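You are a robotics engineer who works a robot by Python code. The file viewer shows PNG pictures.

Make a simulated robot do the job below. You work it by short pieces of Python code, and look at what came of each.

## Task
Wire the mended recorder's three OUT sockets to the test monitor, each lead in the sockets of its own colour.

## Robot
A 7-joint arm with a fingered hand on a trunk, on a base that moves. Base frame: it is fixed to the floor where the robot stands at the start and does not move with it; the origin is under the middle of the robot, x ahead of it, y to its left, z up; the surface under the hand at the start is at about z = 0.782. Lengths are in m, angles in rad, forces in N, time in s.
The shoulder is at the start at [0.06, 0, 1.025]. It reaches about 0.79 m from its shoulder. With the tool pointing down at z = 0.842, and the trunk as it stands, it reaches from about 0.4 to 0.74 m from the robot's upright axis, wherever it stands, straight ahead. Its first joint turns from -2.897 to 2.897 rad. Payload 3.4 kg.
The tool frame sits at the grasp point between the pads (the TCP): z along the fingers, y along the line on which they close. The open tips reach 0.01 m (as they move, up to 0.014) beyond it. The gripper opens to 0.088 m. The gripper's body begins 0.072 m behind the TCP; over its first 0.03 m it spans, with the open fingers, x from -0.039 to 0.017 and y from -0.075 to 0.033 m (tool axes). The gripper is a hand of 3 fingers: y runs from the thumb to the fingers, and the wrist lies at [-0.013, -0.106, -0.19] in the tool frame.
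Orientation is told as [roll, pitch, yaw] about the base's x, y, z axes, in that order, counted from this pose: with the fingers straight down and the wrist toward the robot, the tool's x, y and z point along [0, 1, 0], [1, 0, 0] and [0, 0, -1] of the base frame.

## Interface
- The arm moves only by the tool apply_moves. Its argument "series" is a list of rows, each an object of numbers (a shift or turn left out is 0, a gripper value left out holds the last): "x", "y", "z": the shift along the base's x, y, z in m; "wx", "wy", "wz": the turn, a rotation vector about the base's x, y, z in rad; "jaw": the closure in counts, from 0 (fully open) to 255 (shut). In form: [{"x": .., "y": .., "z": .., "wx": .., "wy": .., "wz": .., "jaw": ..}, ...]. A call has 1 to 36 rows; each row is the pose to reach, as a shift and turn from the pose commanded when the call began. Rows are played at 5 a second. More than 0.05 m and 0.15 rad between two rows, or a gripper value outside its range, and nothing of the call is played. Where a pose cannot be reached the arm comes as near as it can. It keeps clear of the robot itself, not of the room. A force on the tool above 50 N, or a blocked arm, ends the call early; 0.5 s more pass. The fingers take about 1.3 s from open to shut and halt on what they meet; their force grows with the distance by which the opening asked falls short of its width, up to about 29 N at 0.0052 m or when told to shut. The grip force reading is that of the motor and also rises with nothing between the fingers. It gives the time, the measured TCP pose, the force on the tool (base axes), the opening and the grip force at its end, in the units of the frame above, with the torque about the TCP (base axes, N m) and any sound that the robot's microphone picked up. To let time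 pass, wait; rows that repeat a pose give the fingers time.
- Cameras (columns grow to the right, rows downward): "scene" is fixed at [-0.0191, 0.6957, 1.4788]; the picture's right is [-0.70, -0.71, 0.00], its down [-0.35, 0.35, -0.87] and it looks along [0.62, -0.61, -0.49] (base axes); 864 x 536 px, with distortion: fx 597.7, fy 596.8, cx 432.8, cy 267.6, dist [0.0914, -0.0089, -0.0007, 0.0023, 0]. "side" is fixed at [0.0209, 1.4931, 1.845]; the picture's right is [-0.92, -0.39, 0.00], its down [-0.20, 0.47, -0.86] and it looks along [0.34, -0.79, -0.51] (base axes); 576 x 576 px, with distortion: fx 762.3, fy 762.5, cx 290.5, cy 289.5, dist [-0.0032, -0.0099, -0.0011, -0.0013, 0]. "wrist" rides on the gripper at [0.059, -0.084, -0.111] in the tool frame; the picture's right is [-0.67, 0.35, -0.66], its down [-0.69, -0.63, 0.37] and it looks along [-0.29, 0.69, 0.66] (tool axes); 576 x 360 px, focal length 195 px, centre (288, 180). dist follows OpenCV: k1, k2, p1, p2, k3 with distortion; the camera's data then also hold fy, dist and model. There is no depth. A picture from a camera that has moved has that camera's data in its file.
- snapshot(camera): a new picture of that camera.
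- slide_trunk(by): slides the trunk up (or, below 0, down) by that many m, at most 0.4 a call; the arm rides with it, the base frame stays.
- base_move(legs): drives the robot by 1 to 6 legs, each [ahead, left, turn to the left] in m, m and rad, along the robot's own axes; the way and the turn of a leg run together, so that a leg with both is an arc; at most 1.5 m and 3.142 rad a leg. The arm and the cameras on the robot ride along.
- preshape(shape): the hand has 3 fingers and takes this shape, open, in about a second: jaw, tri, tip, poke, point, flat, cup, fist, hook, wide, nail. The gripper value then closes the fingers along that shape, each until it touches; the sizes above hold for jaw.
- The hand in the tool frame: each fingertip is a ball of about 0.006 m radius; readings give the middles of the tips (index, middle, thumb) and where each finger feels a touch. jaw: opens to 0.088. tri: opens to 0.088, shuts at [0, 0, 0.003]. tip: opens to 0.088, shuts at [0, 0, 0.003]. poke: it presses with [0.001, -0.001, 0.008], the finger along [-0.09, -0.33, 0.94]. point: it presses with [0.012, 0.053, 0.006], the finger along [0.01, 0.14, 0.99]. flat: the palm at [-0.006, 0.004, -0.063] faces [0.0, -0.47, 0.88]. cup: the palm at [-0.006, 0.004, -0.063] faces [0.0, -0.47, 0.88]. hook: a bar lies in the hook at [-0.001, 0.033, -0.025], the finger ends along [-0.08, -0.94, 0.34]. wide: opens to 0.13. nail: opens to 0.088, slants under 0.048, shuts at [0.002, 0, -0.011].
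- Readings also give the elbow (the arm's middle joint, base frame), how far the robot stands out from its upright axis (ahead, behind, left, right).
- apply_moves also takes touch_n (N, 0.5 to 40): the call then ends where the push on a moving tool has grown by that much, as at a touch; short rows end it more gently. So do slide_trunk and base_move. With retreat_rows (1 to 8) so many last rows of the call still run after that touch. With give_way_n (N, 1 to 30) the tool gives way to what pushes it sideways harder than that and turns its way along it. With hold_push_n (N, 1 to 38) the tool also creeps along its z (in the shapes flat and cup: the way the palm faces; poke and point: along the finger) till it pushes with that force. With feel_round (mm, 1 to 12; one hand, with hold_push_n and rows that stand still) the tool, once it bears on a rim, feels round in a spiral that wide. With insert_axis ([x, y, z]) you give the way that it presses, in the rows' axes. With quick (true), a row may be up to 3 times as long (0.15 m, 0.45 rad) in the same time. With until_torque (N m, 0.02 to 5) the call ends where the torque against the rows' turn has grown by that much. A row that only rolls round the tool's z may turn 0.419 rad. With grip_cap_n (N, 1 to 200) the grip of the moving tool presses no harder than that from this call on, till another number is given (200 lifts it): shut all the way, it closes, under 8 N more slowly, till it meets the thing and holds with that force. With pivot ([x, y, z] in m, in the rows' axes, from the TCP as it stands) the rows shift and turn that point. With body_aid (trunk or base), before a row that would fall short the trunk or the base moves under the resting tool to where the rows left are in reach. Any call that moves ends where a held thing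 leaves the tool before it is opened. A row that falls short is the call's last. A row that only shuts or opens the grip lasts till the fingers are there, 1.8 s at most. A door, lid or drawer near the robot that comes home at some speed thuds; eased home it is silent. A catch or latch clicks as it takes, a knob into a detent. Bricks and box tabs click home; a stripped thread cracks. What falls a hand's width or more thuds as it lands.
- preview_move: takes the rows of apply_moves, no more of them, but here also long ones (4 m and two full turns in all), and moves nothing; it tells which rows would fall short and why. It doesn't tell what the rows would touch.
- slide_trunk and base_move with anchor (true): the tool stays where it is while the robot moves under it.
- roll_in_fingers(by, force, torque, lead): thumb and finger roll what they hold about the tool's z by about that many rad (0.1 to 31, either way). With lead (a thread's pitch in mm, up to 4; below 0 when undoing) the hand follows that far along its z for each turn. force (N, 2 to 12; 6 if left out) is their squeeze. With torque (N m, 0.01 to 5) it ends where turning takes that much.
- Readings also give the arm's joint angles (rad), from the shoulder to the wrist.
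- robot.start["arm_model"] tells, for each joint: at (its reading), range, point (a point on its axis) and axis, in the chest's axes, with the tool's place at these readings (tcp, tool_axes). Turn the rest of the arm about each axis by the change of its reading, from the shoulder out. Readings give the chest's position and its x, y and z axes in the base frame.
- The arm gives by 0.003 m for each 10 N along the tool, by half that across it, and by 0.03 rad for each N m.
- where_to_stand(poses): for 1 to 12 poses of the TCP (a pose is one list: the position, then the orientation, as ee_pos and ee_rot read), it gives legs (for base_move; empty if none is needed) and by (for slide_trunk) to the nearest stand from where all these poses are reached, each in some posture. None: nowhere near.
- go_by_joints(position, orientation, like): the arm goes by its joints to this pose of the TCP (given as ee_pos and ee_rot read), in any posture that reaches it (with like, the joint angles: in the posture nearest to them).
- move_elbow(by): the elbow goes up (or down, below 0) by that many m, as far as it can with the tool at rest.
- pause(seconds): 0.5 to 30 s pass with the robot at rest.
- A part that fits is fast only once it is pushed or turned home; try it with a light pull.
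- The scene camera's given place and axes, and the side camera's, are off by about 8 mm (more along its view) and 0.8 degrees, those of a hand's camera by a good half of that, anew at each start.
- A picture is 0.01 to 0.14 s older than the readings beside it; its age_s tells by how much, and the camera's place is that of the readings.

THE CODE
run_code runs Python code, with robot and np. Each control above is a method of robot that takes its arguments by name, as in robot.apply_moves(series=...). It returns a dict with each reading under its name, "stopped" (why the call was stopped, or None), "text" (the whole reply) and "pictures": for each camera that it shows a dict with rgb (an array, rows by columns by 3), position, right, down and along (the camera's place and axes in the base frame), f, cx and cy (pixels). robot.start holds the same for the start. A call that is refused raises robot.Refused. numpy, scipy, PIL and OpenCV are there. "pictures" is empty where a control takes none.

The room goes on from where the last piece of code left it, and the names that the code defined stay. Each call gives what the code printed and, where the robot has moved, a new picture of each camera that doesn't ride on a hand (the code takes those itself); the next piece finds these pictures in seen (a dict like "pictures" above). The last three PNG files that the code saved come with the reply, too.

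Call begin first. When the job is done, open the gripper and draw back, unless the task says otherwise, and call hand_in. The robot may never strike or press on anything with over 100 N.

Request:
begin()

```text
The code runs in /workdir/runs/start0.
t: 0.0
ee_pos: [0.4264, -0.2588, 1.1364]
ee_rot: [0.0, 0.0, 0.0]
force: [0.2, 0.3, 0.5]
ft_torque: [-0.03, 0.02, 0.02]
width: 0.0876
finger_force: 0.0
shape: jaw
fingertips: [[0.005, 0.0499, 0.0024], [-0.0089, 0.0497, 0.0035], [-0.0001, -0.0504, 0.001]]
joint angles: [0.628, 0.138, -0.202, 1.386, 0.524, 1.194, -0.911]
elbow: [0.1128, -0.0451, 1.2766]
trunk travel left (down, up): [-0.498, 0.092]
robot x, y, heading: [-0.0005, -0.0018, 0.003]
stands out: [0.491, 0.245, 0.238, 0.322]
chest position: [0.0004, -0.0002, 1.0243]
chest axes: [[1.0, 0.0, 0.0005], [0.0, 1.0, -0.0001], [-0.0005, 0.0001, 1.0]]
at 0 s; pictures: scene, side
```

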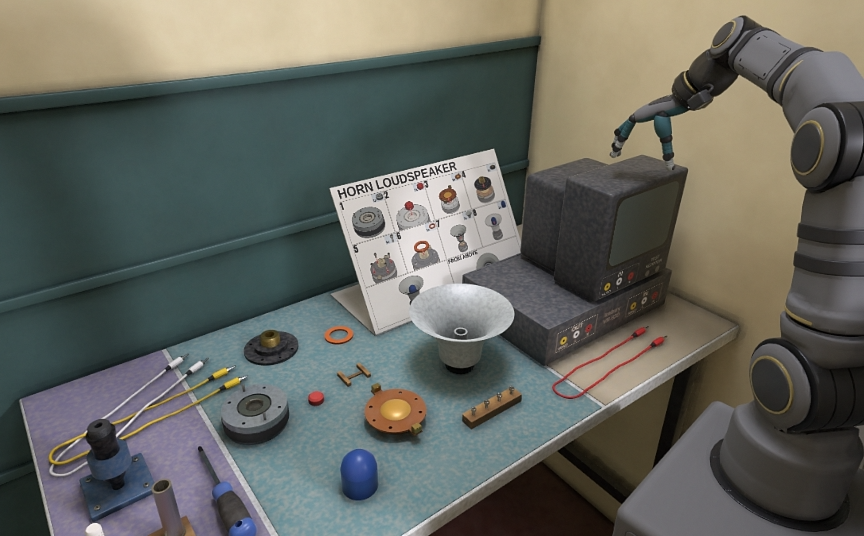

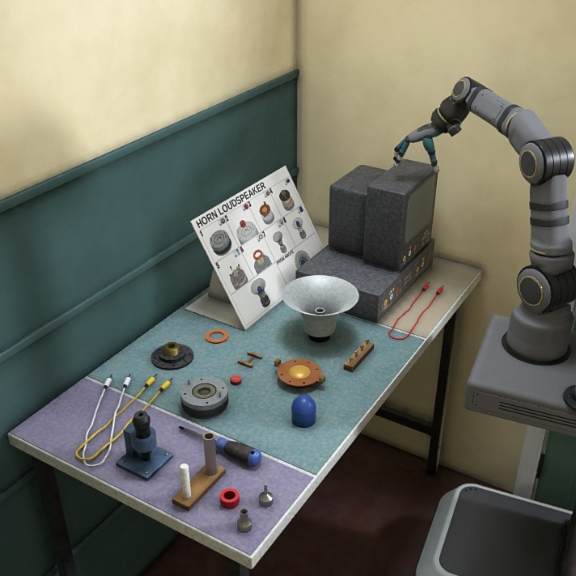

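```python
from PIL import Image
import cv2, json
s=robot.start
for k,v in s.items():
    if k not in('pictures','text'): print(k, v)
for c,p in s['pictures'].items():
    print(c,{k:(v if k!='rgb' else v.shape) for k,v in p.items()})
def crop(img,x0,y0,x1,y1,sc,name):
    im=Image.fromarray(img[y0:y1,x0:x1]).resize(((x1-x0)*sc,(y1-y0)*sc),Image.LANCZOS); im.save(name)
sc=s['pictures']['scene']['rgb']
crop(sc,520,230,720,410,5,'a.png')
crop(sc,30,330,280,500,4,'b.png')
w=robot.snapshot(camera='wrist')
print(w.keys())
p=w['pictures']['wrist']
print({k:(v if k!='rgb' else v.shape) for k,v in p.items()})
crop(p['rgb'],0,0,576,360,2,'c.png')
```

```text
stopped None
t 0.0
ee_pos [0.4264, -0.2588, 1.1364]
ee_rot [0.0, 0.0, 0.0]
force [0.2, 0.3, 0.5]
ft_torque [-0.03, 0.02, 0.02]
width 0.0876
finger_force 0.0
shape jaw
fingertips [[0.005, 0.0499, 0.0024], [-0.0089, 0.0497, 0.0035], [-0.0001, -0.0504, 0.001]]
joint angles [0.628, 0.138, -0.202, 1.386, 0.524, 1.194, -0.911]
elbow [0.1128, -0.0451, 1.2766]
trunk travel left (down, up) [-0.498, 0.092]
robot x, y, heading [-0.0005, -0.0018, 0.003]
stands out [0.491, 0.245, 0.238, 0.322]
chest position [0.0004, -0.0002, 1.0243]
chest axes [[1.0, 0.0, 0.0005], [0.0, 1.0, -0.0001], [-0.0005, 0.0001, 1.0]]
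arm_model {'at': [0.62762, 0.13823, -0.20281, 1.38562, 0.52395, 1.1945, -0.91141], 'range': [[-2.86234, 2.86234], [-1.46608, 2.05949], [-2.56563, 2.56563], [0.03491, 2.56563], [-2.86234, 2.86234], [-2.00713, 2.00713], [-3.00197, 3.00197]], 'point': [[0.0604, -0.0001, -0.1532], [0.0605, -0.0001, 0.0003], [0.0692, -0.0065, 0.0777], [0.1125, -0.0463, 0.2536], [0.1793, -0.1175, 0.2927], [0.3221, -0.2728, 0.303], [0.3642, -0.2728, 0.2471]], 'axis': [[-0.0005, 0.0001, -1.0], [0.5872, 0.8095, -0.0002], [0.112, -0.081, 0.9904], [0.7366, 0.6757, -0.028], [0.6762, -0.7351, 0.0492], [0.6315, 0.6127, 0.4753], [0.6014, 0.0, -0.7989]], 'slides': [False, False, False, False, False, False, False], 'tcp': [0.4279, -0.2601, 0.1132], 'tool_axes': [[0.0, 1.0, 0.0], [1.0, 0.0, -0.0005], [-0.0005, 0.0, -1.0]]}
scene {'position': array([-0.0191,  0.6957,  1.4788]), 'right': array([-0.7048, -0.7094,  0.    ]), 'down': array([-0.351 ,  0.3487, -0.869 ]), 'along': array([ 0.6165, -0.6125, -0.4947]), 'f': 597.7, 'cx': 432.8, 'cy': 267.6, 'fy': 596.8, 'dist': array([ 0.0914, -0.0089, -0.0007,  0.0023,  0.    ]), 'model': 'radial', 'age_s': 0.043, 'rgb': (536, 864, 3)}
wrist {'position': array([ 0.3406, -0.2017,  1.2481]), 'right': array([ 0.3498, -0.6696,  0.6552]), 'down': array([-0.6279, -0.6866, -0.3665]), 'along': array([ 0.6952, -0.2832, -0.6606]), 'f': 195.4, 'cx': 288.0, 'cy': 180.0, 'age_s': 0.019, 'rgb': (360, 576, 3)}
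side {'position': array([0.0209, 1.4931, 1.845 ]), 'right': array([-0.921 , -0.3895,  0.    ]), 'down': array([-0.1989,  0.4702, -0.8599]), 'along': array([ 0.335 , -0.792 , -0.5105]), 'f': 762.3, 'cx': 290.5, 'cy': 289.5, 'fy': 762.5, 'dist': array([-0.0032, -0.0099, -0.0011, -0.0013,  0.    ]), 'model': 'radial', 'age_s': 0.033, 'rgb': (576, 576, 3)}
dict_keys(['stopped', 'text', 'taken', 'pictures'])
{'position': array([ 0.3406, -0.2017,  1.2481]), 'right': array([ 0.3498, -0.6696,  0.6552]), 'down': array([-0.6279, -0.6866, -0.3665]), 'along': array([ 0.6952, -0.2832, -0.6606]), 'f': 195.4, 'cx': 288.0, 'cy': 180.0, 'age_s': 0.019, 'rgb': (360, 576, 3)}
at 0 s; pictures: a.png, b.png, c.png
```

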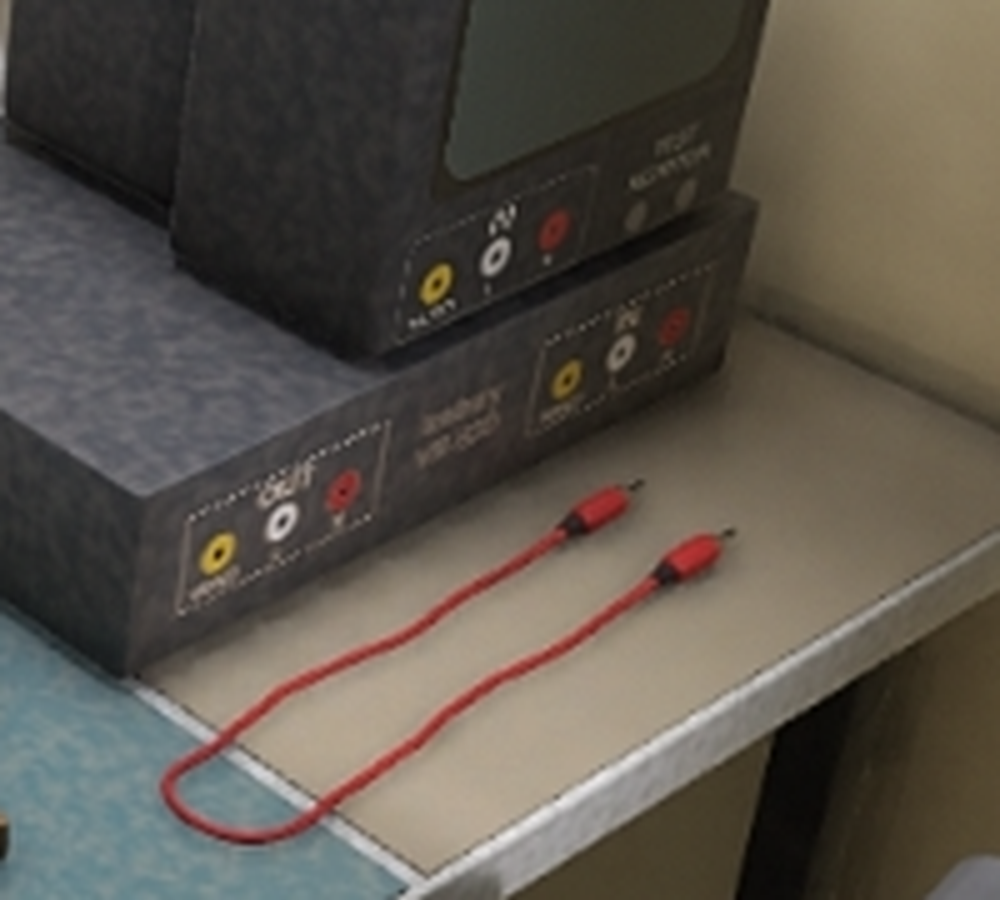

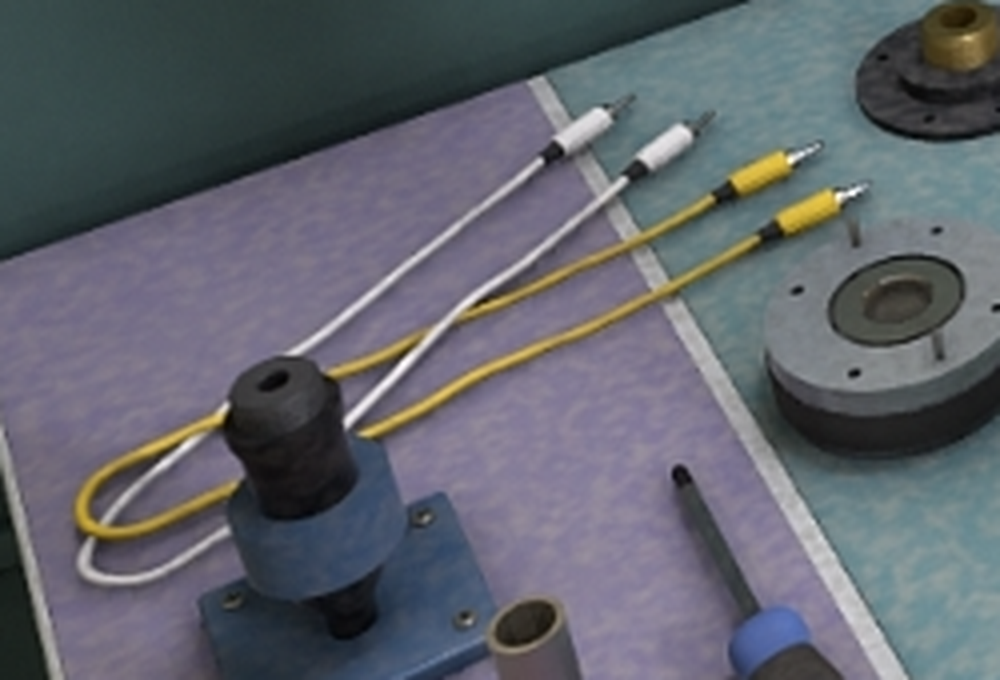

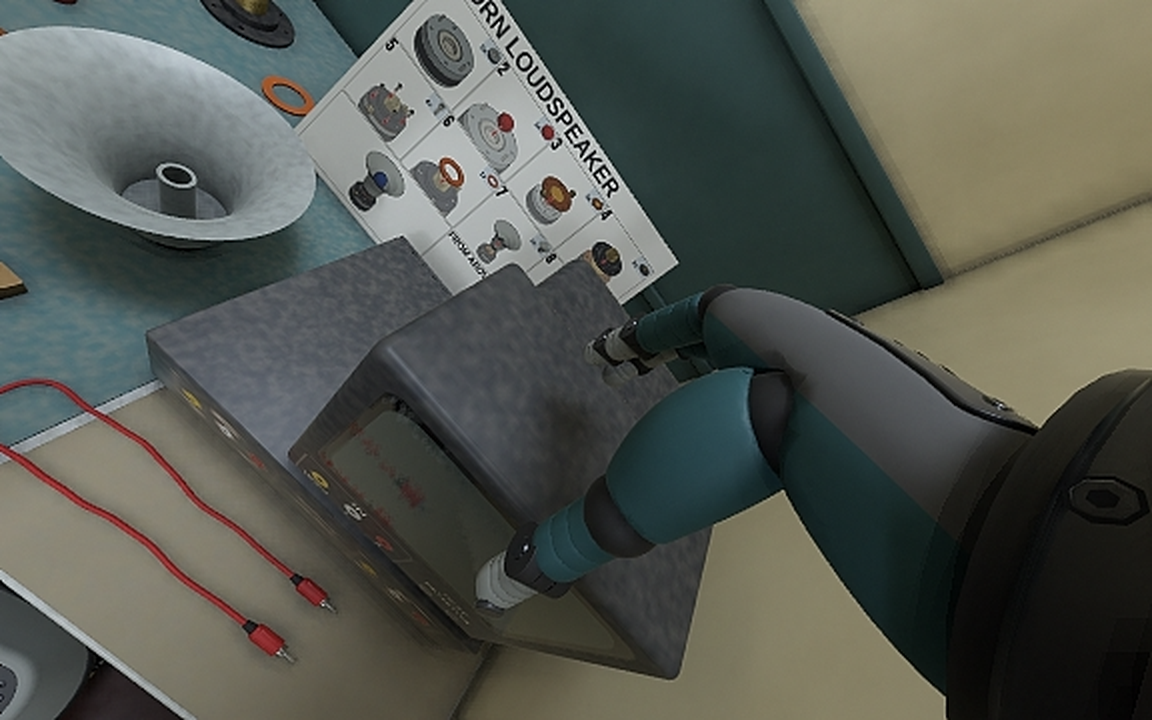

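```python
from scipy.spatial.transform import Rotation as Rot
def K(p): return np.array([[p['f'],0,p['cx']],[0,p.get('fy',p['f']),p['cy']],[0,0,1.]])
def D(p): return np.array(p.get('dist',np.zeros(5)),float)
def RC(p): return np.array([p['right'],p['down'],p['along']])
def ray(p,uv):
    u=cv2.undistortPoints(np.array([[uv]],float),K(p),D(p))[0,0]
    d=RC(p).T@np.array([u[0],u[1],1.]); return np.array(p['position']),d/np.linalg.norm(d)
def onz(p,uv,z=0.782):
    o,d=ray(p,uv); return o+d*(z-o[2])/d[2]
def onplane(p,uv,p0,n):
    o,d=ray(p,uv); return o+d*((np.array(p0)-o)@n)/(d@n)
def proj(p,X):
    X=np.atleast_2d(X); c=(X-np.array(p['position']))@RC(p).T
    return cv2.projectPoints(c.astype(float),np.zeros(3),np.zeros(3),K(p),D(p))[0][:,0]
def tri(obs):
    A=np.zeros((3,3));b=np.zeros(3)
    for p,uv in obs:
        o,d=ray(p,uv);M=np.eye(3)-np.outer(d,d);A+=M;b+=M@o
    X=np.linalg.solve(A,b)
    return X,[np.round(proj(p,X)[0]-uv,1) for p,uv in obs]
np.set_printoptions(precision=4,suppress=True,linewidth=150)
S0=s['pictures']['scene'];D0=s['pictures']['side'];W0=p
def a(u,v): return (520+u/5-.4,230+v/5-.4)
def b(u,v): return (30+u/4-.4,330+v/4-.4)
def c_(u,v): return (u/2-.25,v/2-.25)
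for n,u,w_ in [('outY',a(217,553),c_(192,400)),('outW',a(281,523),c_(226,430)),('outR',a(343,491),c_(258,461)),('mY',a(435,284),c_(318,479)),('mW',a(495,257),c_(354,511)),('mR',a(554,231),c_(384,544)),('redA',a(603,507),c_(314,592)),('redB',a(694,556),c_(268,640)),('corner top',a(143,497),c_(147,332)),('corner bot',a(128,675),c_(163,383))]:
    print(n,*tri([(S0,u),(W0,w_)]))
for n,u in [('w1',b(582,131)),('w1tip',b(632,99)),('w2',b(665,147)),('w2tip',b(712,115)),('y1',b(760,173)),('y1tip',b(822,146)),('y2',b(806,213)),('y2tip',b(868,187)),('yloop',b(80,510)),('wloop',b(82,570)),('redA',a(603,507)),('redAtip',a(642,482)),('redB',a(694,556)),('redBtip',a(735,532)),('rloop',a(165,790))]:
    print(n,onz(S0,u,0.788))
for n,u in [('table fr',(740,327)),('table edge',(602,409)),('table edge2',(430,522)),('table bl',(20,399)),('horn base',(461,368)),('vise',(117,495)),('magnet',(255,425))]:
    print(n,onz(S0,u))
for n,u in [('fl',(250,560)),('bl',(9,434)),('fr',(482,267))]:
    print(n,onz(D0,u))
crop(D0['rgb'],50,350,230,500,6,'a.png')
crop(D0['rgb'],270,150,490,360,5,'b.png')
```

```text
outY [ 0.4386 -0.1014  0.8182] [array([3.1, 1.5]), array([ 2.4, -3.4])]
outW [ 0.4345 -0.1357  0.8169] [array([2.8, 1.3]), array([ 2. , -3.1])]
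outR [ 0.4297 -0.1708  0.8163] [array([3.1, 1.3]), array([ 2. , -3.4])]
mY [ 0.4282 -0.214   0.8898] [array([3.4, 1.3]), array([ 2.1, -4.2])]
mW [ 0.4246 -0.2506  0.888 ] [array([3.4, 1.1]), array([ 1.8, -4.2])]
mR [ 0.4186 -0.2852  0.8878] [array([3.9, 1. ]), array([ 1.7, -4.9])]
redA [ 0.3785 -0.2844  0.7794] [array([3.8, 0.8]), array([ 1.6, -4.4])]
redB [ 0.3377 -0.2782  0.7811] [array([4.3, 0.6]), array([ 2. , -5.5])]
corner top [ 0.4463 -0.0568  0.8624] [array([2.1, 1.2]), array([ 2. , -2.4])]
corner bot [ 0.4468 -0.0664  0.776 ] [array([3.6, 1.9]), array([ 2.7, -3.7])]
w1 [0.9241 0.4145 0.788 ]
w1tip [0.9306 0.3886 0.788 ]
w2 [0.887  0.3941 0.788 ]
w2tip [0.8937 0.3688 0.788 ]
y1 [0.8403 0.3735 0.788 ]
y1tip [0.8381 0.3452 0.788 ]
y2 [0.8015 0.3726 0.788 ]
y2tip [0.7981 0.3453 0.788 ]
yloop [0.839  0.6349 0.788 ]
wloop [0.8079 0.643  0.788 ]
redA [ 0.3799 -0.2696  0.788 ]
redAtip [ 0.3778 -0.2958  0.788 ]
redB [ 0.3406 -0.2647  0.788 ]
redBtip [ 0.3372 -0.2901  0.788 ]
rloop [ 0.4011 -0.0114  0.788 ]
table fr [ 0.257  -0.4276  0.782 ]
table edge [ 0.3179 -0.0319  0.782 ]
table edge2 [0.364  0.3208 0.782 ]
table bl [1.0184 0.6277 0.782 ]
horn base [0.5515 0.0568 0.782 ]
vise [0.7055 0.5933 0.782 ]
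magnet [0.6885 0.3934 0.782 ]
fl [0.4288 0.706  0.782 ]
bl [1.0264 0.6111 0.782 ]
fr [ 0.2602 -0.4872  0.782 ]
at 0 s; pictures: a.png, b.png
```

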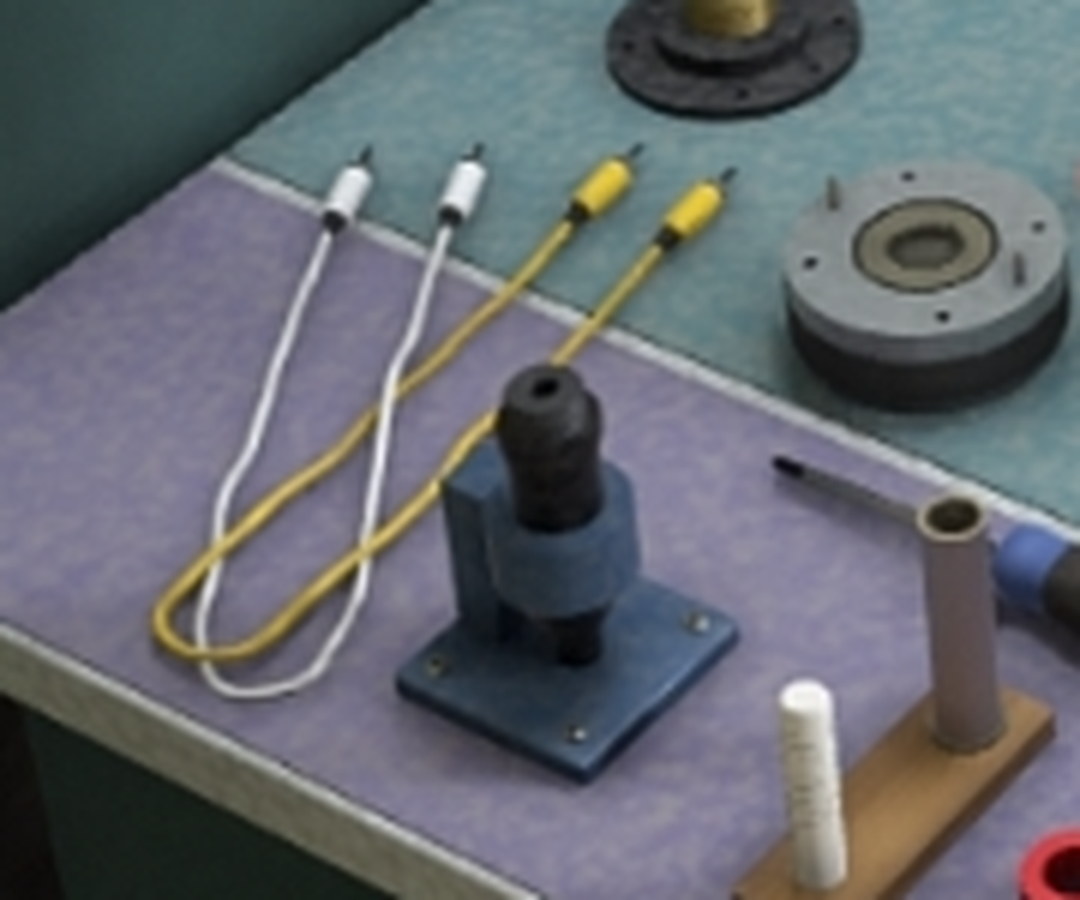

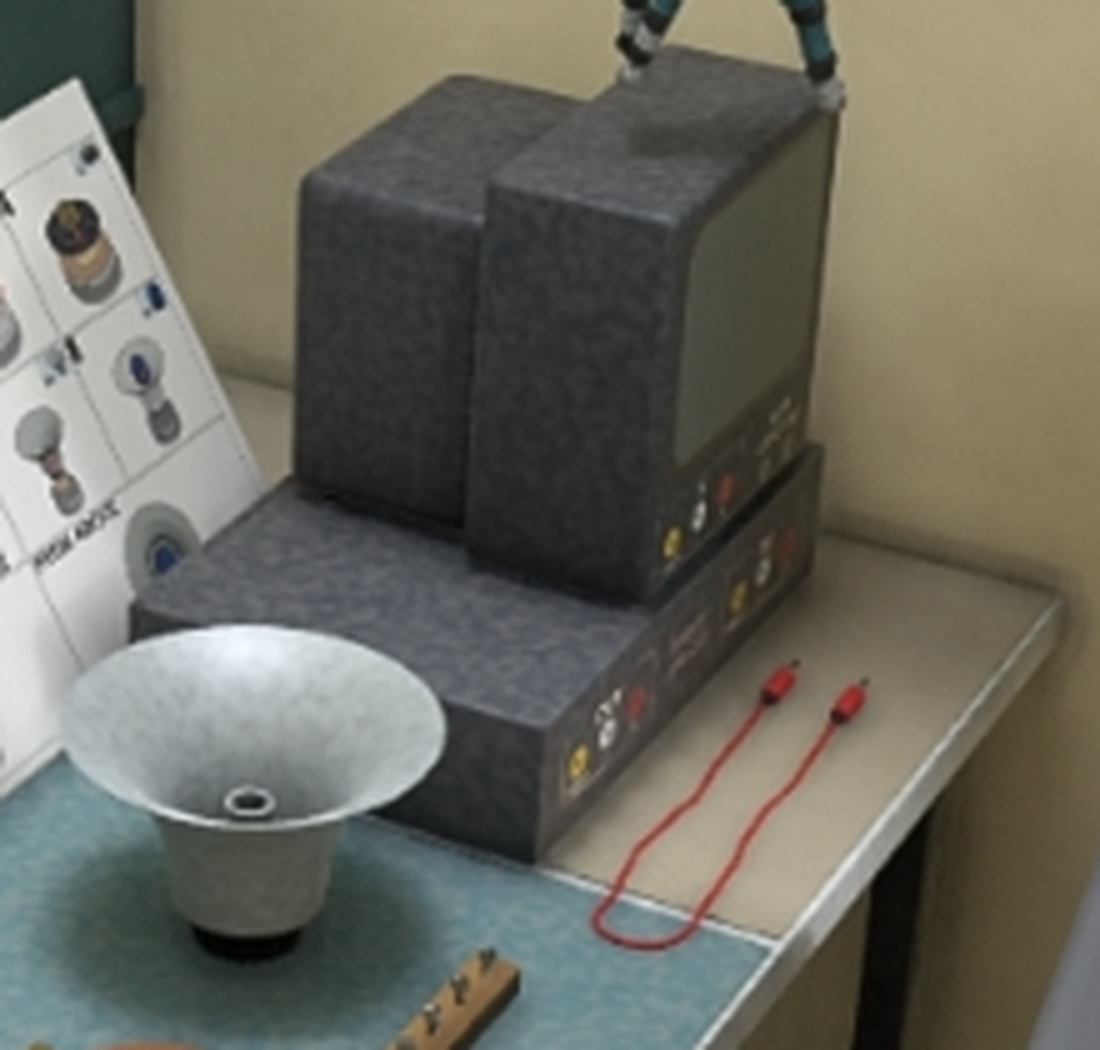

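```python
import time
R0=np.array([[0,1,0],[1,0,0],[0,0,-1.]]).T
def Rof(e): return Rot.from_euler('xyz',e).as_matrix()@R0
def eul(R): return Rot.from_matrix(R@R0.T).as_euler('xyz')
def rv(v): return Rot.from_rotvec(v).as_matrix()
st={'r':s}
def upd(r):
    if 'ee_pos' in r: st['r']=r
    return r
def cur(): 
    r=st['r']; return np.array(r['ee_pos']),Rof(r['ee_rot'])
def show(r=None):
    r=r or st['r']
    ks=['stopped','t','ee_pos','ee_rot','force','ft_torque','width','finger_force','joint angles','elbow']
    print({k:r.get(k) for k in ks})
    base=set(s.keys())|set(ks)
    ex={k:v for k,v in r.items() if k not in base}
    if ex: print('   extra',ex)
def mkrows(wps,step=0.03,astep=0.1,jaw=None,start=None):
    p0,Ra=start or cur(); rows=[]; pp,Rp=p0,Ra
    for p1,R1 in wps:
        p1=pp if p1 is None else np.array(p1,float); R1=Rp if R1 is None else R1
        w=Rot.from_matrix(R1@Rp.T).as_rotvec()
        n=max(1,int(np.ceil(max(np.linalg.norm(p1-pp)/step,np.linalg.norm(w)/astep)-1e-6)))
        for i in range(1,n+1):
            d=pp+(p1-pp)*i/n-p0; ww=Rot.from_matrix(rv(w*i/n)@Rp@Ra.T).as_rotvec()
            row=dict(x=float(d[0]),y=float(d[1]),z=float(d[2]),wx=float(ww[0]),wy=float(ww[1]),wz=float(ww[2]))
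            if jaw is not None: row['jaw']=jaw
            rows.append(row)
        pp,Rp=p1,R1
    return rows
def go(p=None,R=None,step=0.03,astep=0.1,jaw=None,quiet=False,**kw):
    rows=mkrows([(p,R)],step,astep,jaw)
    assert len(rows)<=36,len(rows)
    r=upd(robot.apply_moves(series=rows,**kw))
    if not quiet or r['stopped']: show(r)
    return r
def prev(wps,step=0.045,astep=0.14):
    r=robot.preview_move(series=mkrows(wps,step,astep)); print(r['text']); return r
AM=s['arm_model']
def fk(q,chest=None,axes=None):
    r=st['r']
    chest=np.array(r['chest position'] if chest is None else chest); axes=np.array(r['chest axes'] if axes is None else axes).T
    Rr=np.eye(3);t=np.zeros(3);pts=[]
    for i in range(7):
        pt=np.array(AM['point'][i]);ax=np.array(AM['axis'][i]);ax/=np.linalg.norm(ax)
        pts.append(Rr@pt+t)
        Ri=rv(ax*(q[i]-AM['at'][i])); t=Rr@(pt-Ri@pt)+t; Rr=Rr@Ri
    pts.append(Rr@np.array(AM['tcp'])+t)
    return np.array(pts)@axes.T+chest, axes@Rr@np.array(AM['tool_axes']).T
print(fk(s['joint angles']))
def snap(c='wrist'): return robot.snapshot(camera=c)['pictures'][c]
prev([((0.3,-0.1,1.2),None),((0.3,0.3,1.2),None)])
```

```text
(array([[ 0.0609, -0.0003,  0.8711],
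       [ 0.0609, -0.0003,  1.0246],
       [ 0.0695, -0.0067,  1.102 ],
       [ 0.1127, -0.0464,  1.278 ],
       [ 0.1795, -0.1176,  1.3171],
       [ 0.3224, -0.2729,  1.3274],
       [ 0.3645, -0.2729,  1.2716],
       [ 0.4284, -0.2602,  1.1377]]), array([[ 0.0002,  1.    ,  0.0003],
       [ 1.    , -0.0002,  0.0001],
       [ 0.0001,  0.0003, -1.    ]]))
every row is in reach
fingertips at the last pose, as now bent (base frame): [[0.35, 0.304, 1.199], [0.351, 0.29, 1.198], [0.251, 0.299, 1.2]]
at 0 s; pictures: scene, side
```

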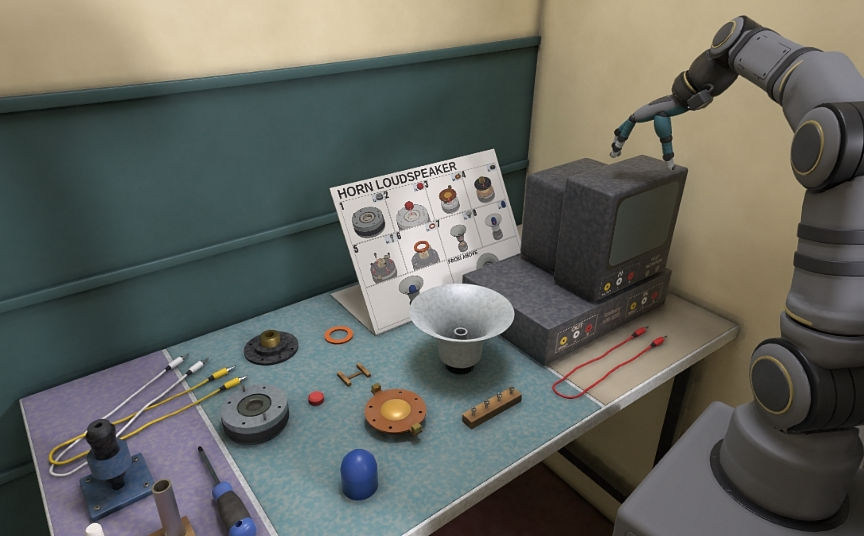

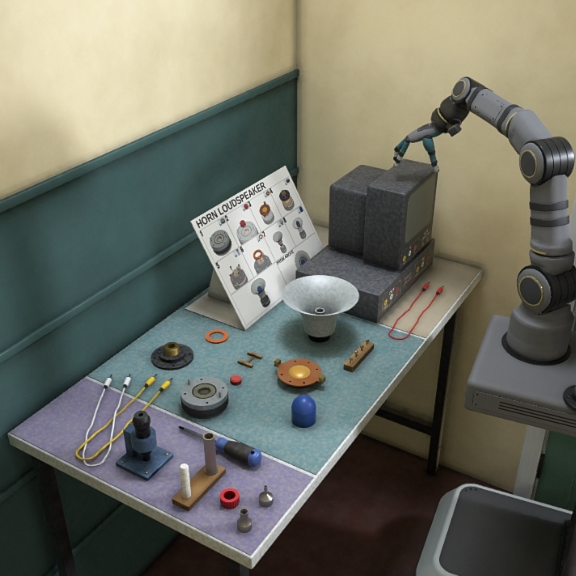

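```python
go((0.42,-0.2,1.19),quiet=True)
go((0.42,0.1,1.2),quiet=True)
go((0.33,0.40,1.22))
def cropat(p,X,half,sc):
    u,v=proj(p,X)[0]
    im=Image.fromarray(p['rgb'])
    return im.crop((int(u-half),int(v-half),int(u+half),int(v+half))).resize((2*half*sc,2*half*sc),Image.LANCZOS)
def tile(ims,name,cols=None):
    cols=cols or len(ims); w=max(i.size[0] for i in ims);h=max(i.size[1] for i in ims)
    rows=(len(ims)+cols-1)//cols
    o=Image.new('RGB',(w*cols,h*rows))
    for k,i in enumerate(ims): o.paste(i,((k%cols)*w,(k//cols)*h))
    o.save(name)
def jaw(v,n=3,**kw):
    return upd(robot.apply_moves(series=[dict(jaw=v)]*n,**kw))
ims=[];wims=[]
for sh in ['jaw','tri','tip','nail']:
    upd(robot.preshape(shape=sh))
    r=jaw(215); print(sh,r['width'],r['fingertips'])
    ims.append(cropat(snap('scene'),cur()[0]+[0,0,0.05],90,3)); wims.append(cropat(snap('wrist'),cur()[0],70,4))
    r=jaw(0)
tile(ims,'a.png',2);tile(wims,'b.png',2)
```

```text
{'stopped': None, 't': 8.2, 'ee_pos': [0.3284, 0.3959, 1.2213], 'ee_rot': [-0.003, -0.002, 0.001], 'force': [-0.2, 0.3, 0.7], 'ft_torque': [0.0, -0.02, -0.04], 'width': 0.0877, 'finger_force': 0.1, 'joint angles': [-0.812, 0.618, 0.997, 0.569, -1.274, 1.885, 1.08], 'elbow': [0.1538, 0.142, 1.2249]}
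   extra {"joints allow a turn about the tool's z of": [0.0, -1.745]}
jaw 0.0129 [[0.0054, 0.0108, 0.0032], [-0.0091, 0.0119, 0.0029], [0.0003, -0.0118, 0.0028]]
tri 0.0117 [[0.0071, 0.012, 0.0042], [-0.0073, 0.0129, 0.004], [-0.0002, -0.0131, 0.0017]]
tip 0.0137 [[-0.0003, 0.0129, 0.0039], [-0.0073, -0.0033, -0.039], [-0.0001, -0.0135, 0.0022]]
nail 0.012 [[0.0024, 0.012, -0.0104], [-0.0069, -0.0026, -0.0403], [0.0017, -0.0136, -0.0118]]
at 40 s; pictures: scene, side, a.png, b.png
```

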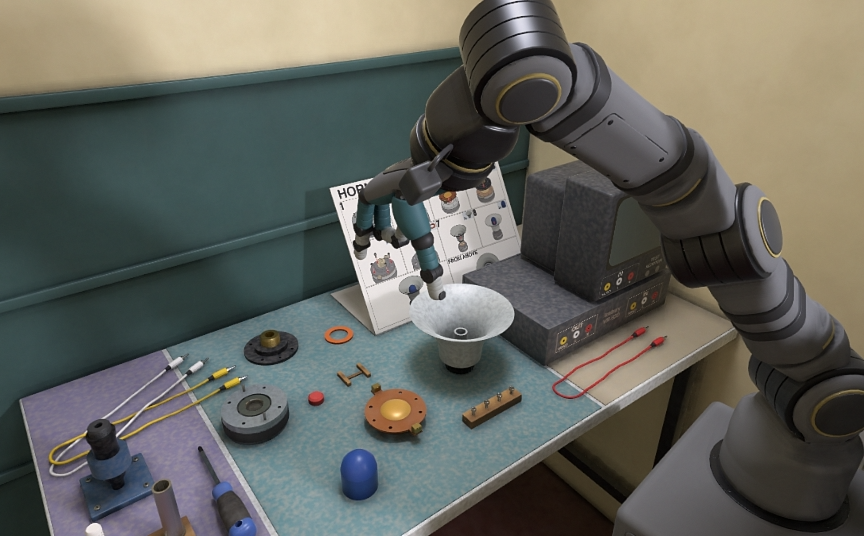

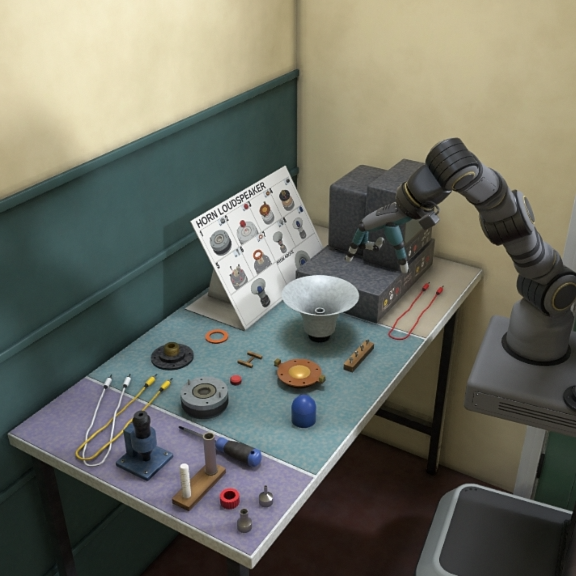

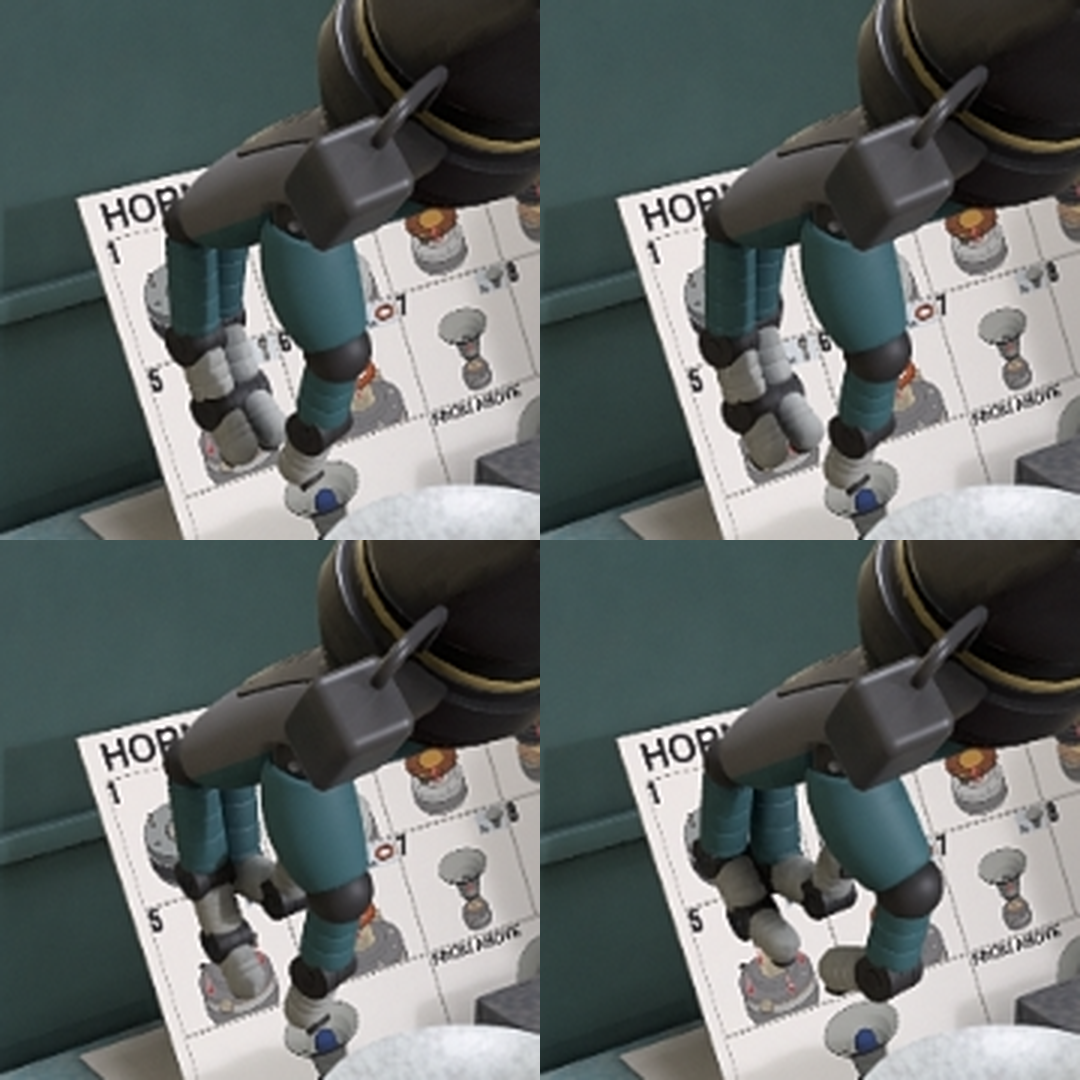

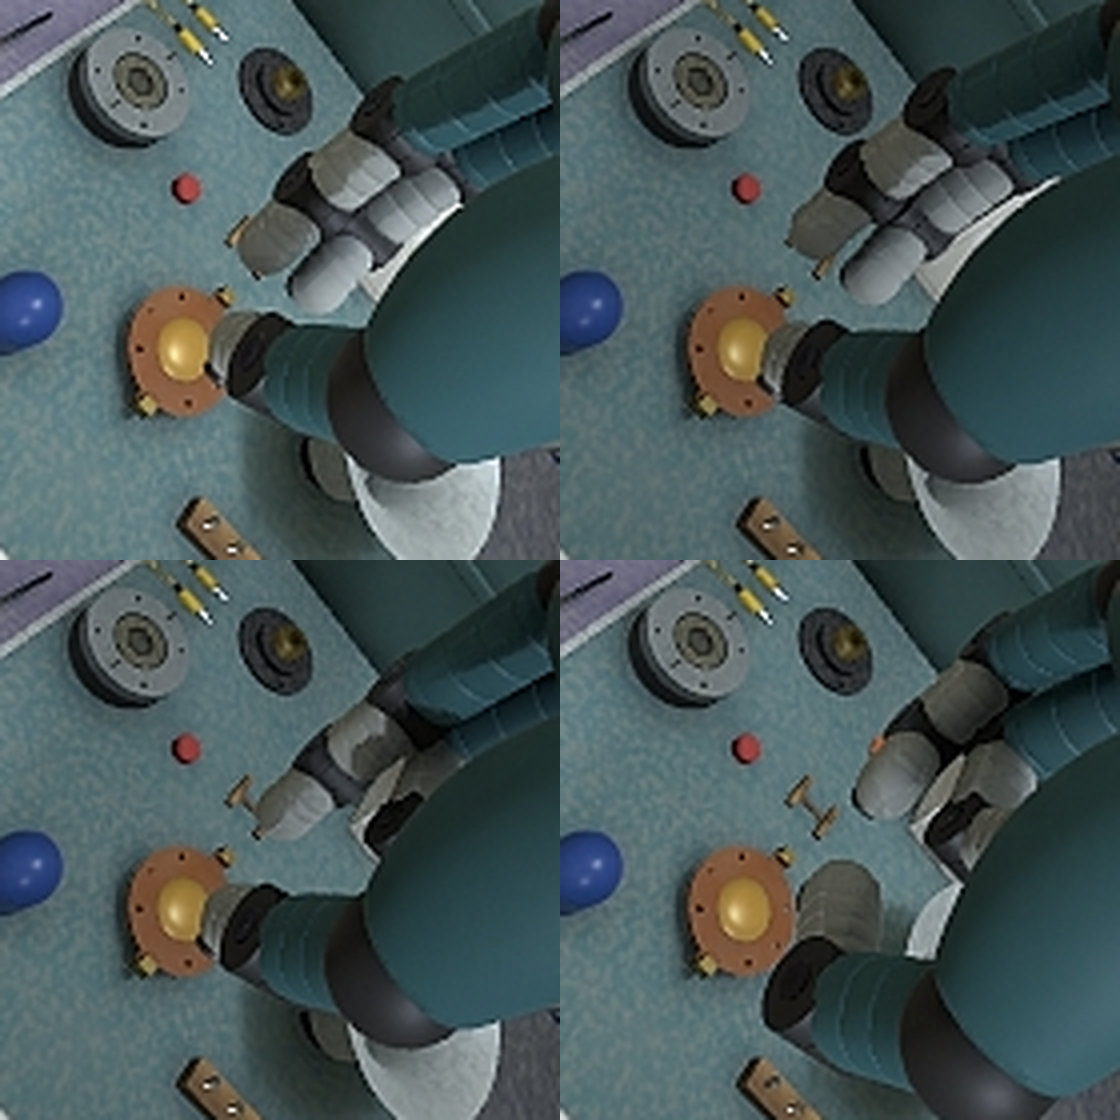

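```python
from scipy.optimize import least_squares
upd(robot.preshape(shape='tip'))
th=np.radians(-8.1)
U=np.array([np.cos(th),np.sin(th),0]);V=np.array([-np.sin(th),np.cos(th),0]);Z=np.array([0,0,1.])
def T(u,v,z): return u*U+v*V+z*Z
def uvz(p): p=np.array(p); return np.stack([p@U,p@V,p[...,2]],-1)
def Rplug(d,tilt,roll=0):
    # d pin direction (unit); tool -x toward the pin, z down, tilted toward the pin; roll about d
    d=np.array(d,float);d/=np.linalg.norm(d); k=Z-(Z@d)*d; k/=np.linalg.norm(k)
    z=np.sin(tilt)*d-np.cos(tilt)*k; x=-np.cos(tilt)*d-np.sin(tilt)*k
    return rv(d*roll)@np.array([x,np.cross(z,x),z]).T
RNG=np.array(AM['range'])
def chest_of(bx,by,hd,z): return np.array([bx,by,z]),rv([0,0,hd]).T
def ik(p,R,q0,chest=None,axes=None,w=0.002):
    mid=RNG.mean(1);hw=(RNG[:,1]-RNG[:,0])/2
    def f(q):
        P,Rq=fk(q,chest,axes)
        return np.r_[P[-1]-p,0.3*Rot.from_matrix(Rq@R.T).as_rotvec(),w*(q-q0),0.004*((q-mid)/hw)**5]
    r=least_squares(f,np.clip(q0,RNG[:,0]+1e-3,RNG[:,1]-1e-3),bounds=(RNG[:,0],RNG[:,1]))
    return r.x,np.linalg.norm(r.fun[:6])
def margin(q): return np.min(np.minimum(q-RNG[:,0],RNG[:,1]-q))
def iks(p,R,chest=None,axes=None,n=25,seed=0):
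    g=np.random.default_rng(seed);out=[]
    for i in range(n):
        q,e=ik(p,R,g.uniform(RNG[:,0],RNG[:,1])*0.8,chest,axes,w=0.0002)
        if e<0.002 and not any(np.abs(q-o).max()<0.3 for o in out): out.append(q)
    return sorted(out,key=lambda q:-margin(q))
d30=np.radians(30)
poses={'pickB':(np.array([0.34,-0.27,0.79]),Rplug([-0.13,-1,0],d30)),'outY':(T(0.43,-0.039,0.82),Rplug(U,d30)),'mR':(T(0.43,-0.222,0.89),Rplug(U,d30))}
t0=time.time()
for b_ in [(0,0,0,1.024),(-0.1,0.05,-0.14,1.024)]:
    ch,ax=chest_of(*b_)
    for n,(p_,R_) in poses.items():
        print(b_,n)
        for q in iks(p_,R_,ch,ax,n=12)[:4]: print('  ',q.round(2),round(margin(q),2),uvz(fk(q,ch,ax)[0][[3,5]]).round(2).tolist())
print(time.time()-t0)
```

```text
(0, 0, 0, 1.024) pickB
   [ 0.7   0.41 -0.05  2.45 -0.07 -0.53 -0.71] 0.11 [[0.17, -0.06, 1.25], [0.27, -0.14, 0.96]]
   [ 2.05  1.21  1.24  2.45 -2.54  0.89  0.86] 0.11 [[0.01, -0.24, 1.11], [0.27, -0.14, 0.96]]
   [ 0.16  0.49 -0.58  2.45 -0.29 -0.57 -0.31] 0.11 [[0.21, -0.01, 1.24], [0.27, -0.14, 0.96]]
   [-0.61  1.41 -1.29  2.45  2.54  1.04 -2.25] 0.11 [[0.27, 0.16, 1.06], [0.27, -0.14, 0.96]]
(0, 0, 0, 1.024) outY
   [ 1.79  1.21  1.32  2.19 -0.64  0.56 -1.83] 0.38 [[0.07, -0.24, 1.11], [0.35, -0.14, 0.99]]
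   [ 0.07  0.53 -0.6   2.19 -1.73 -1.11 -0.16] 0.38 [[0.22, 0.0, 1.23], [0.35, -0.14, 0.99]]
   [-0.18  0.66 -0.88  2.19  1.53  1.27  2.97] 0.03 [[0.24, 0.04, 1.22], [0.35, -0.14, 0.99]]
(0, 0, 0, 1.024) mR
   [ 1.9   1.34  1.49  1.63 -0.57  1.2  -2.09] 0.72 [[0.04, -0.25, 1.08], [0.35, -0.33, 1.06]]
   [ 0.63  0.65 -0.49  1.63 -2.1  -1.46  0.03] 0.54 [[0.21, -0.09, 1.21], [0.35, -0.33, 1.06]]
   [-1.29 -1.07 -1.89  1.63 -0.21  1.11 -2.33] 0.39 [[0.06, -0.23, 1.14], [0.35, -0.33, 1.06]]
(-0.1, 0.05, -0.14, 1.024) pickB
   [ 0.44  0.62 -0.07  2.02  0.1  -0.31 -0.78] 0.54 [[0.12, -0.04, 1.22], [0.27, -0.14, 0.96]]
   [ 0.15  0.66 -0.39  2.02 -0.26 -0.32 -0.28] 0.54 [[0.13, -0.0, 1.21], [0.27, -0.14, 0.96]]
   [-0.35  0.95 -0.96  2.03 -0.74 -0.53  0.6 ] 0.54 [[0.17, 0.09, 1.16], [0.27, -0.14, 0.96]]
   [-0.56  1.34 -1.25  2.02  2.35  0.79 -2.11] 0.51 [[0.19, 0.14, 1.07], [0.27, -0.14, 0.96]]
(-0.1, 0.05, -0.14, 1.024) outY
   [ 0.02  0.79 -0.52  1.69 -1.75 -1.18  0.1 ] 0.83 [[0.16, 0.01, 1.19], [0.35, -0.14, 0.99]]
   [ 1.3   1.3   1.26  1.69 -0.55  0.72 -1.91] 0.76 [[0.05, -0.2, 1.08], [0.35, -0.14, 0.99]]
(-0.1, 0.05, -0.14, 1.024) mR
   [ 1.27  1.35  1.33  0.99 -0.45  1.33 -2.2 ] 0.68 [[0.06, -0.2, 1.07], [0.35, -0.33, 1.06]]
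   [ 0.57  0.99 -0.36  0.99 -2.06 -1.53  0.34] 0.48 [[0.15, -0.1, 1.14], [0.35, -0.33, 1.06]]
15.28148365020752
at 41 s; pictures: scene, side
```

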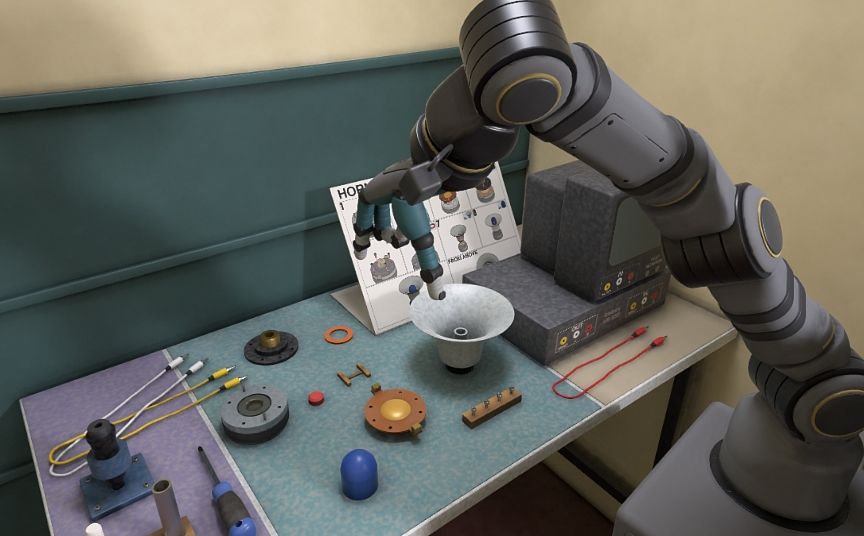

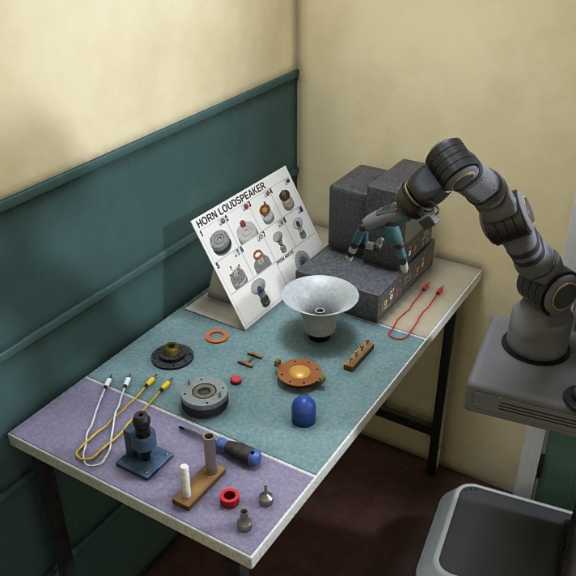

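```python
r=upd(robot.base_move(legs=[[-0.09,0.04,-0.14]]));show();print(r['robot x, y, heading'],r['stands out'],r['chest position'])
p1=T(0.33,-0.08,1.0);R1=Rplug(-V,d30)
q,e=ik(p1,R1,np.array([0.6,0.6,0.2,1.9,0,0.3,-0.9]));print(q,e,uvz(fk(q)[0]))
print(uvz(cur()[0]))
```

```text
{'stopped': None, 't': 42.1, 'ee_pos': [0.297, 0.3918, 1.2202], 'ee_rot': [-0.001, -0.001, -0.143], 'force': [0.4, 0.5, -0.5], 'ft_torque': [-0.01, 0.01, 0.0], 'width': 0.0826, 'finger_force': 0.1, 'joint angles': [-0.813, 0.618, 0.997, 0.569, -1.274, 1.887, 1.08], 'elbow': [0.0869, 0.1643, 1.223]}
[-0.0857, 0.0487, -0.145] [0.385, 0.276, 0.474, 0.277] [-0.0847, 0.0483, 1.0239]
[ 0.9422 -0.3623  0.7147  2.3165 -0.1795  0.3536 -0.2028] 8.097466427037758e-05 [[-0.0301  0.0355  0.8707]
 [-0.0302  0.0357  1.0242]
 [-0.0465  0.0582  1.0973]
 [-0.0521  0.1044  1.2768]
 [ 0.0477  0.0742  1.2631]
 [ 0.2241  0.0038  1.1707]
 [ 0.2663 -0.0241  1.1223]
 [ 0.33   -0.08    1.    ]]
[0.2388 0.4297 1.2202]
at 42 s; pictures: scene, side
```

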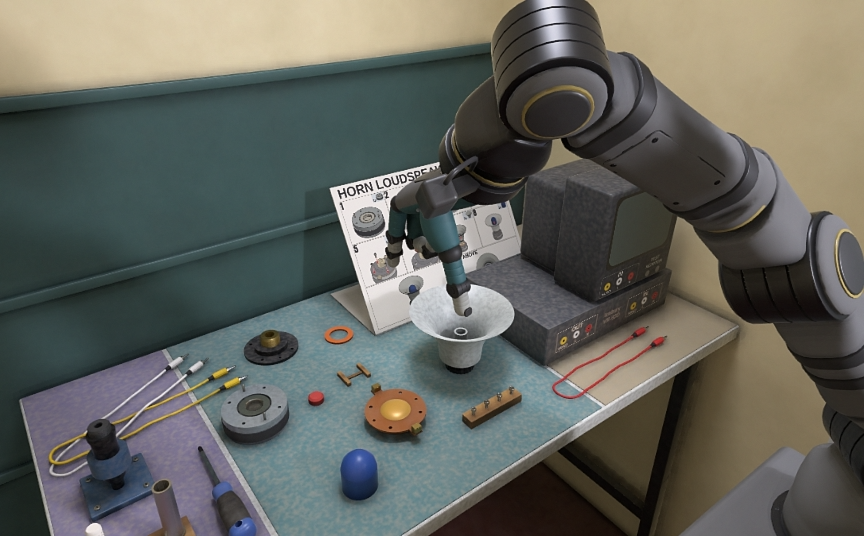

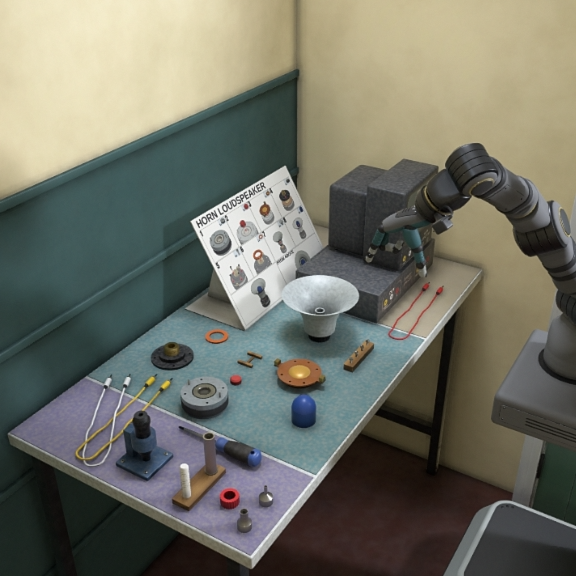

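```python
go(T(0.33,0.15,1.15),Rplug(-V,0.2),quiet=True)
go(T(0.31,-0.03,1.02),Rplug(-V,0.3))
views=[]
def view(name=None,sc=2):
    p=snap('wrist');p['tcp'],p['R']=cur();views.append(p)
    if name: crop(p['rgb'],0,0,576,360,sc,name)
    return p
view('a.png');
```

```text
{'stopped': None, 't': 47.7, 'ee_pos': [0.3081, -0.0716, 1.0181], 'ee_rot': [-0.296, 0.001, -0.14], 'force': [0.5, -0.1, -0.5], 'ft_torque': [0.02, 0.0, 0.0], 'width': 0.0826, 'finger_force': 0.1, 'joint angles': [0.342, -0.382, 0.222, 2.297, -0.164, 0.543, -0.098], 'elbow': [-0.0806, 0.072, 1.281]}
   extra {"joints allow a turn about the tool's z of": [3.491, -3.142]}
at 48 s; pictures: scene, side, a.png
```

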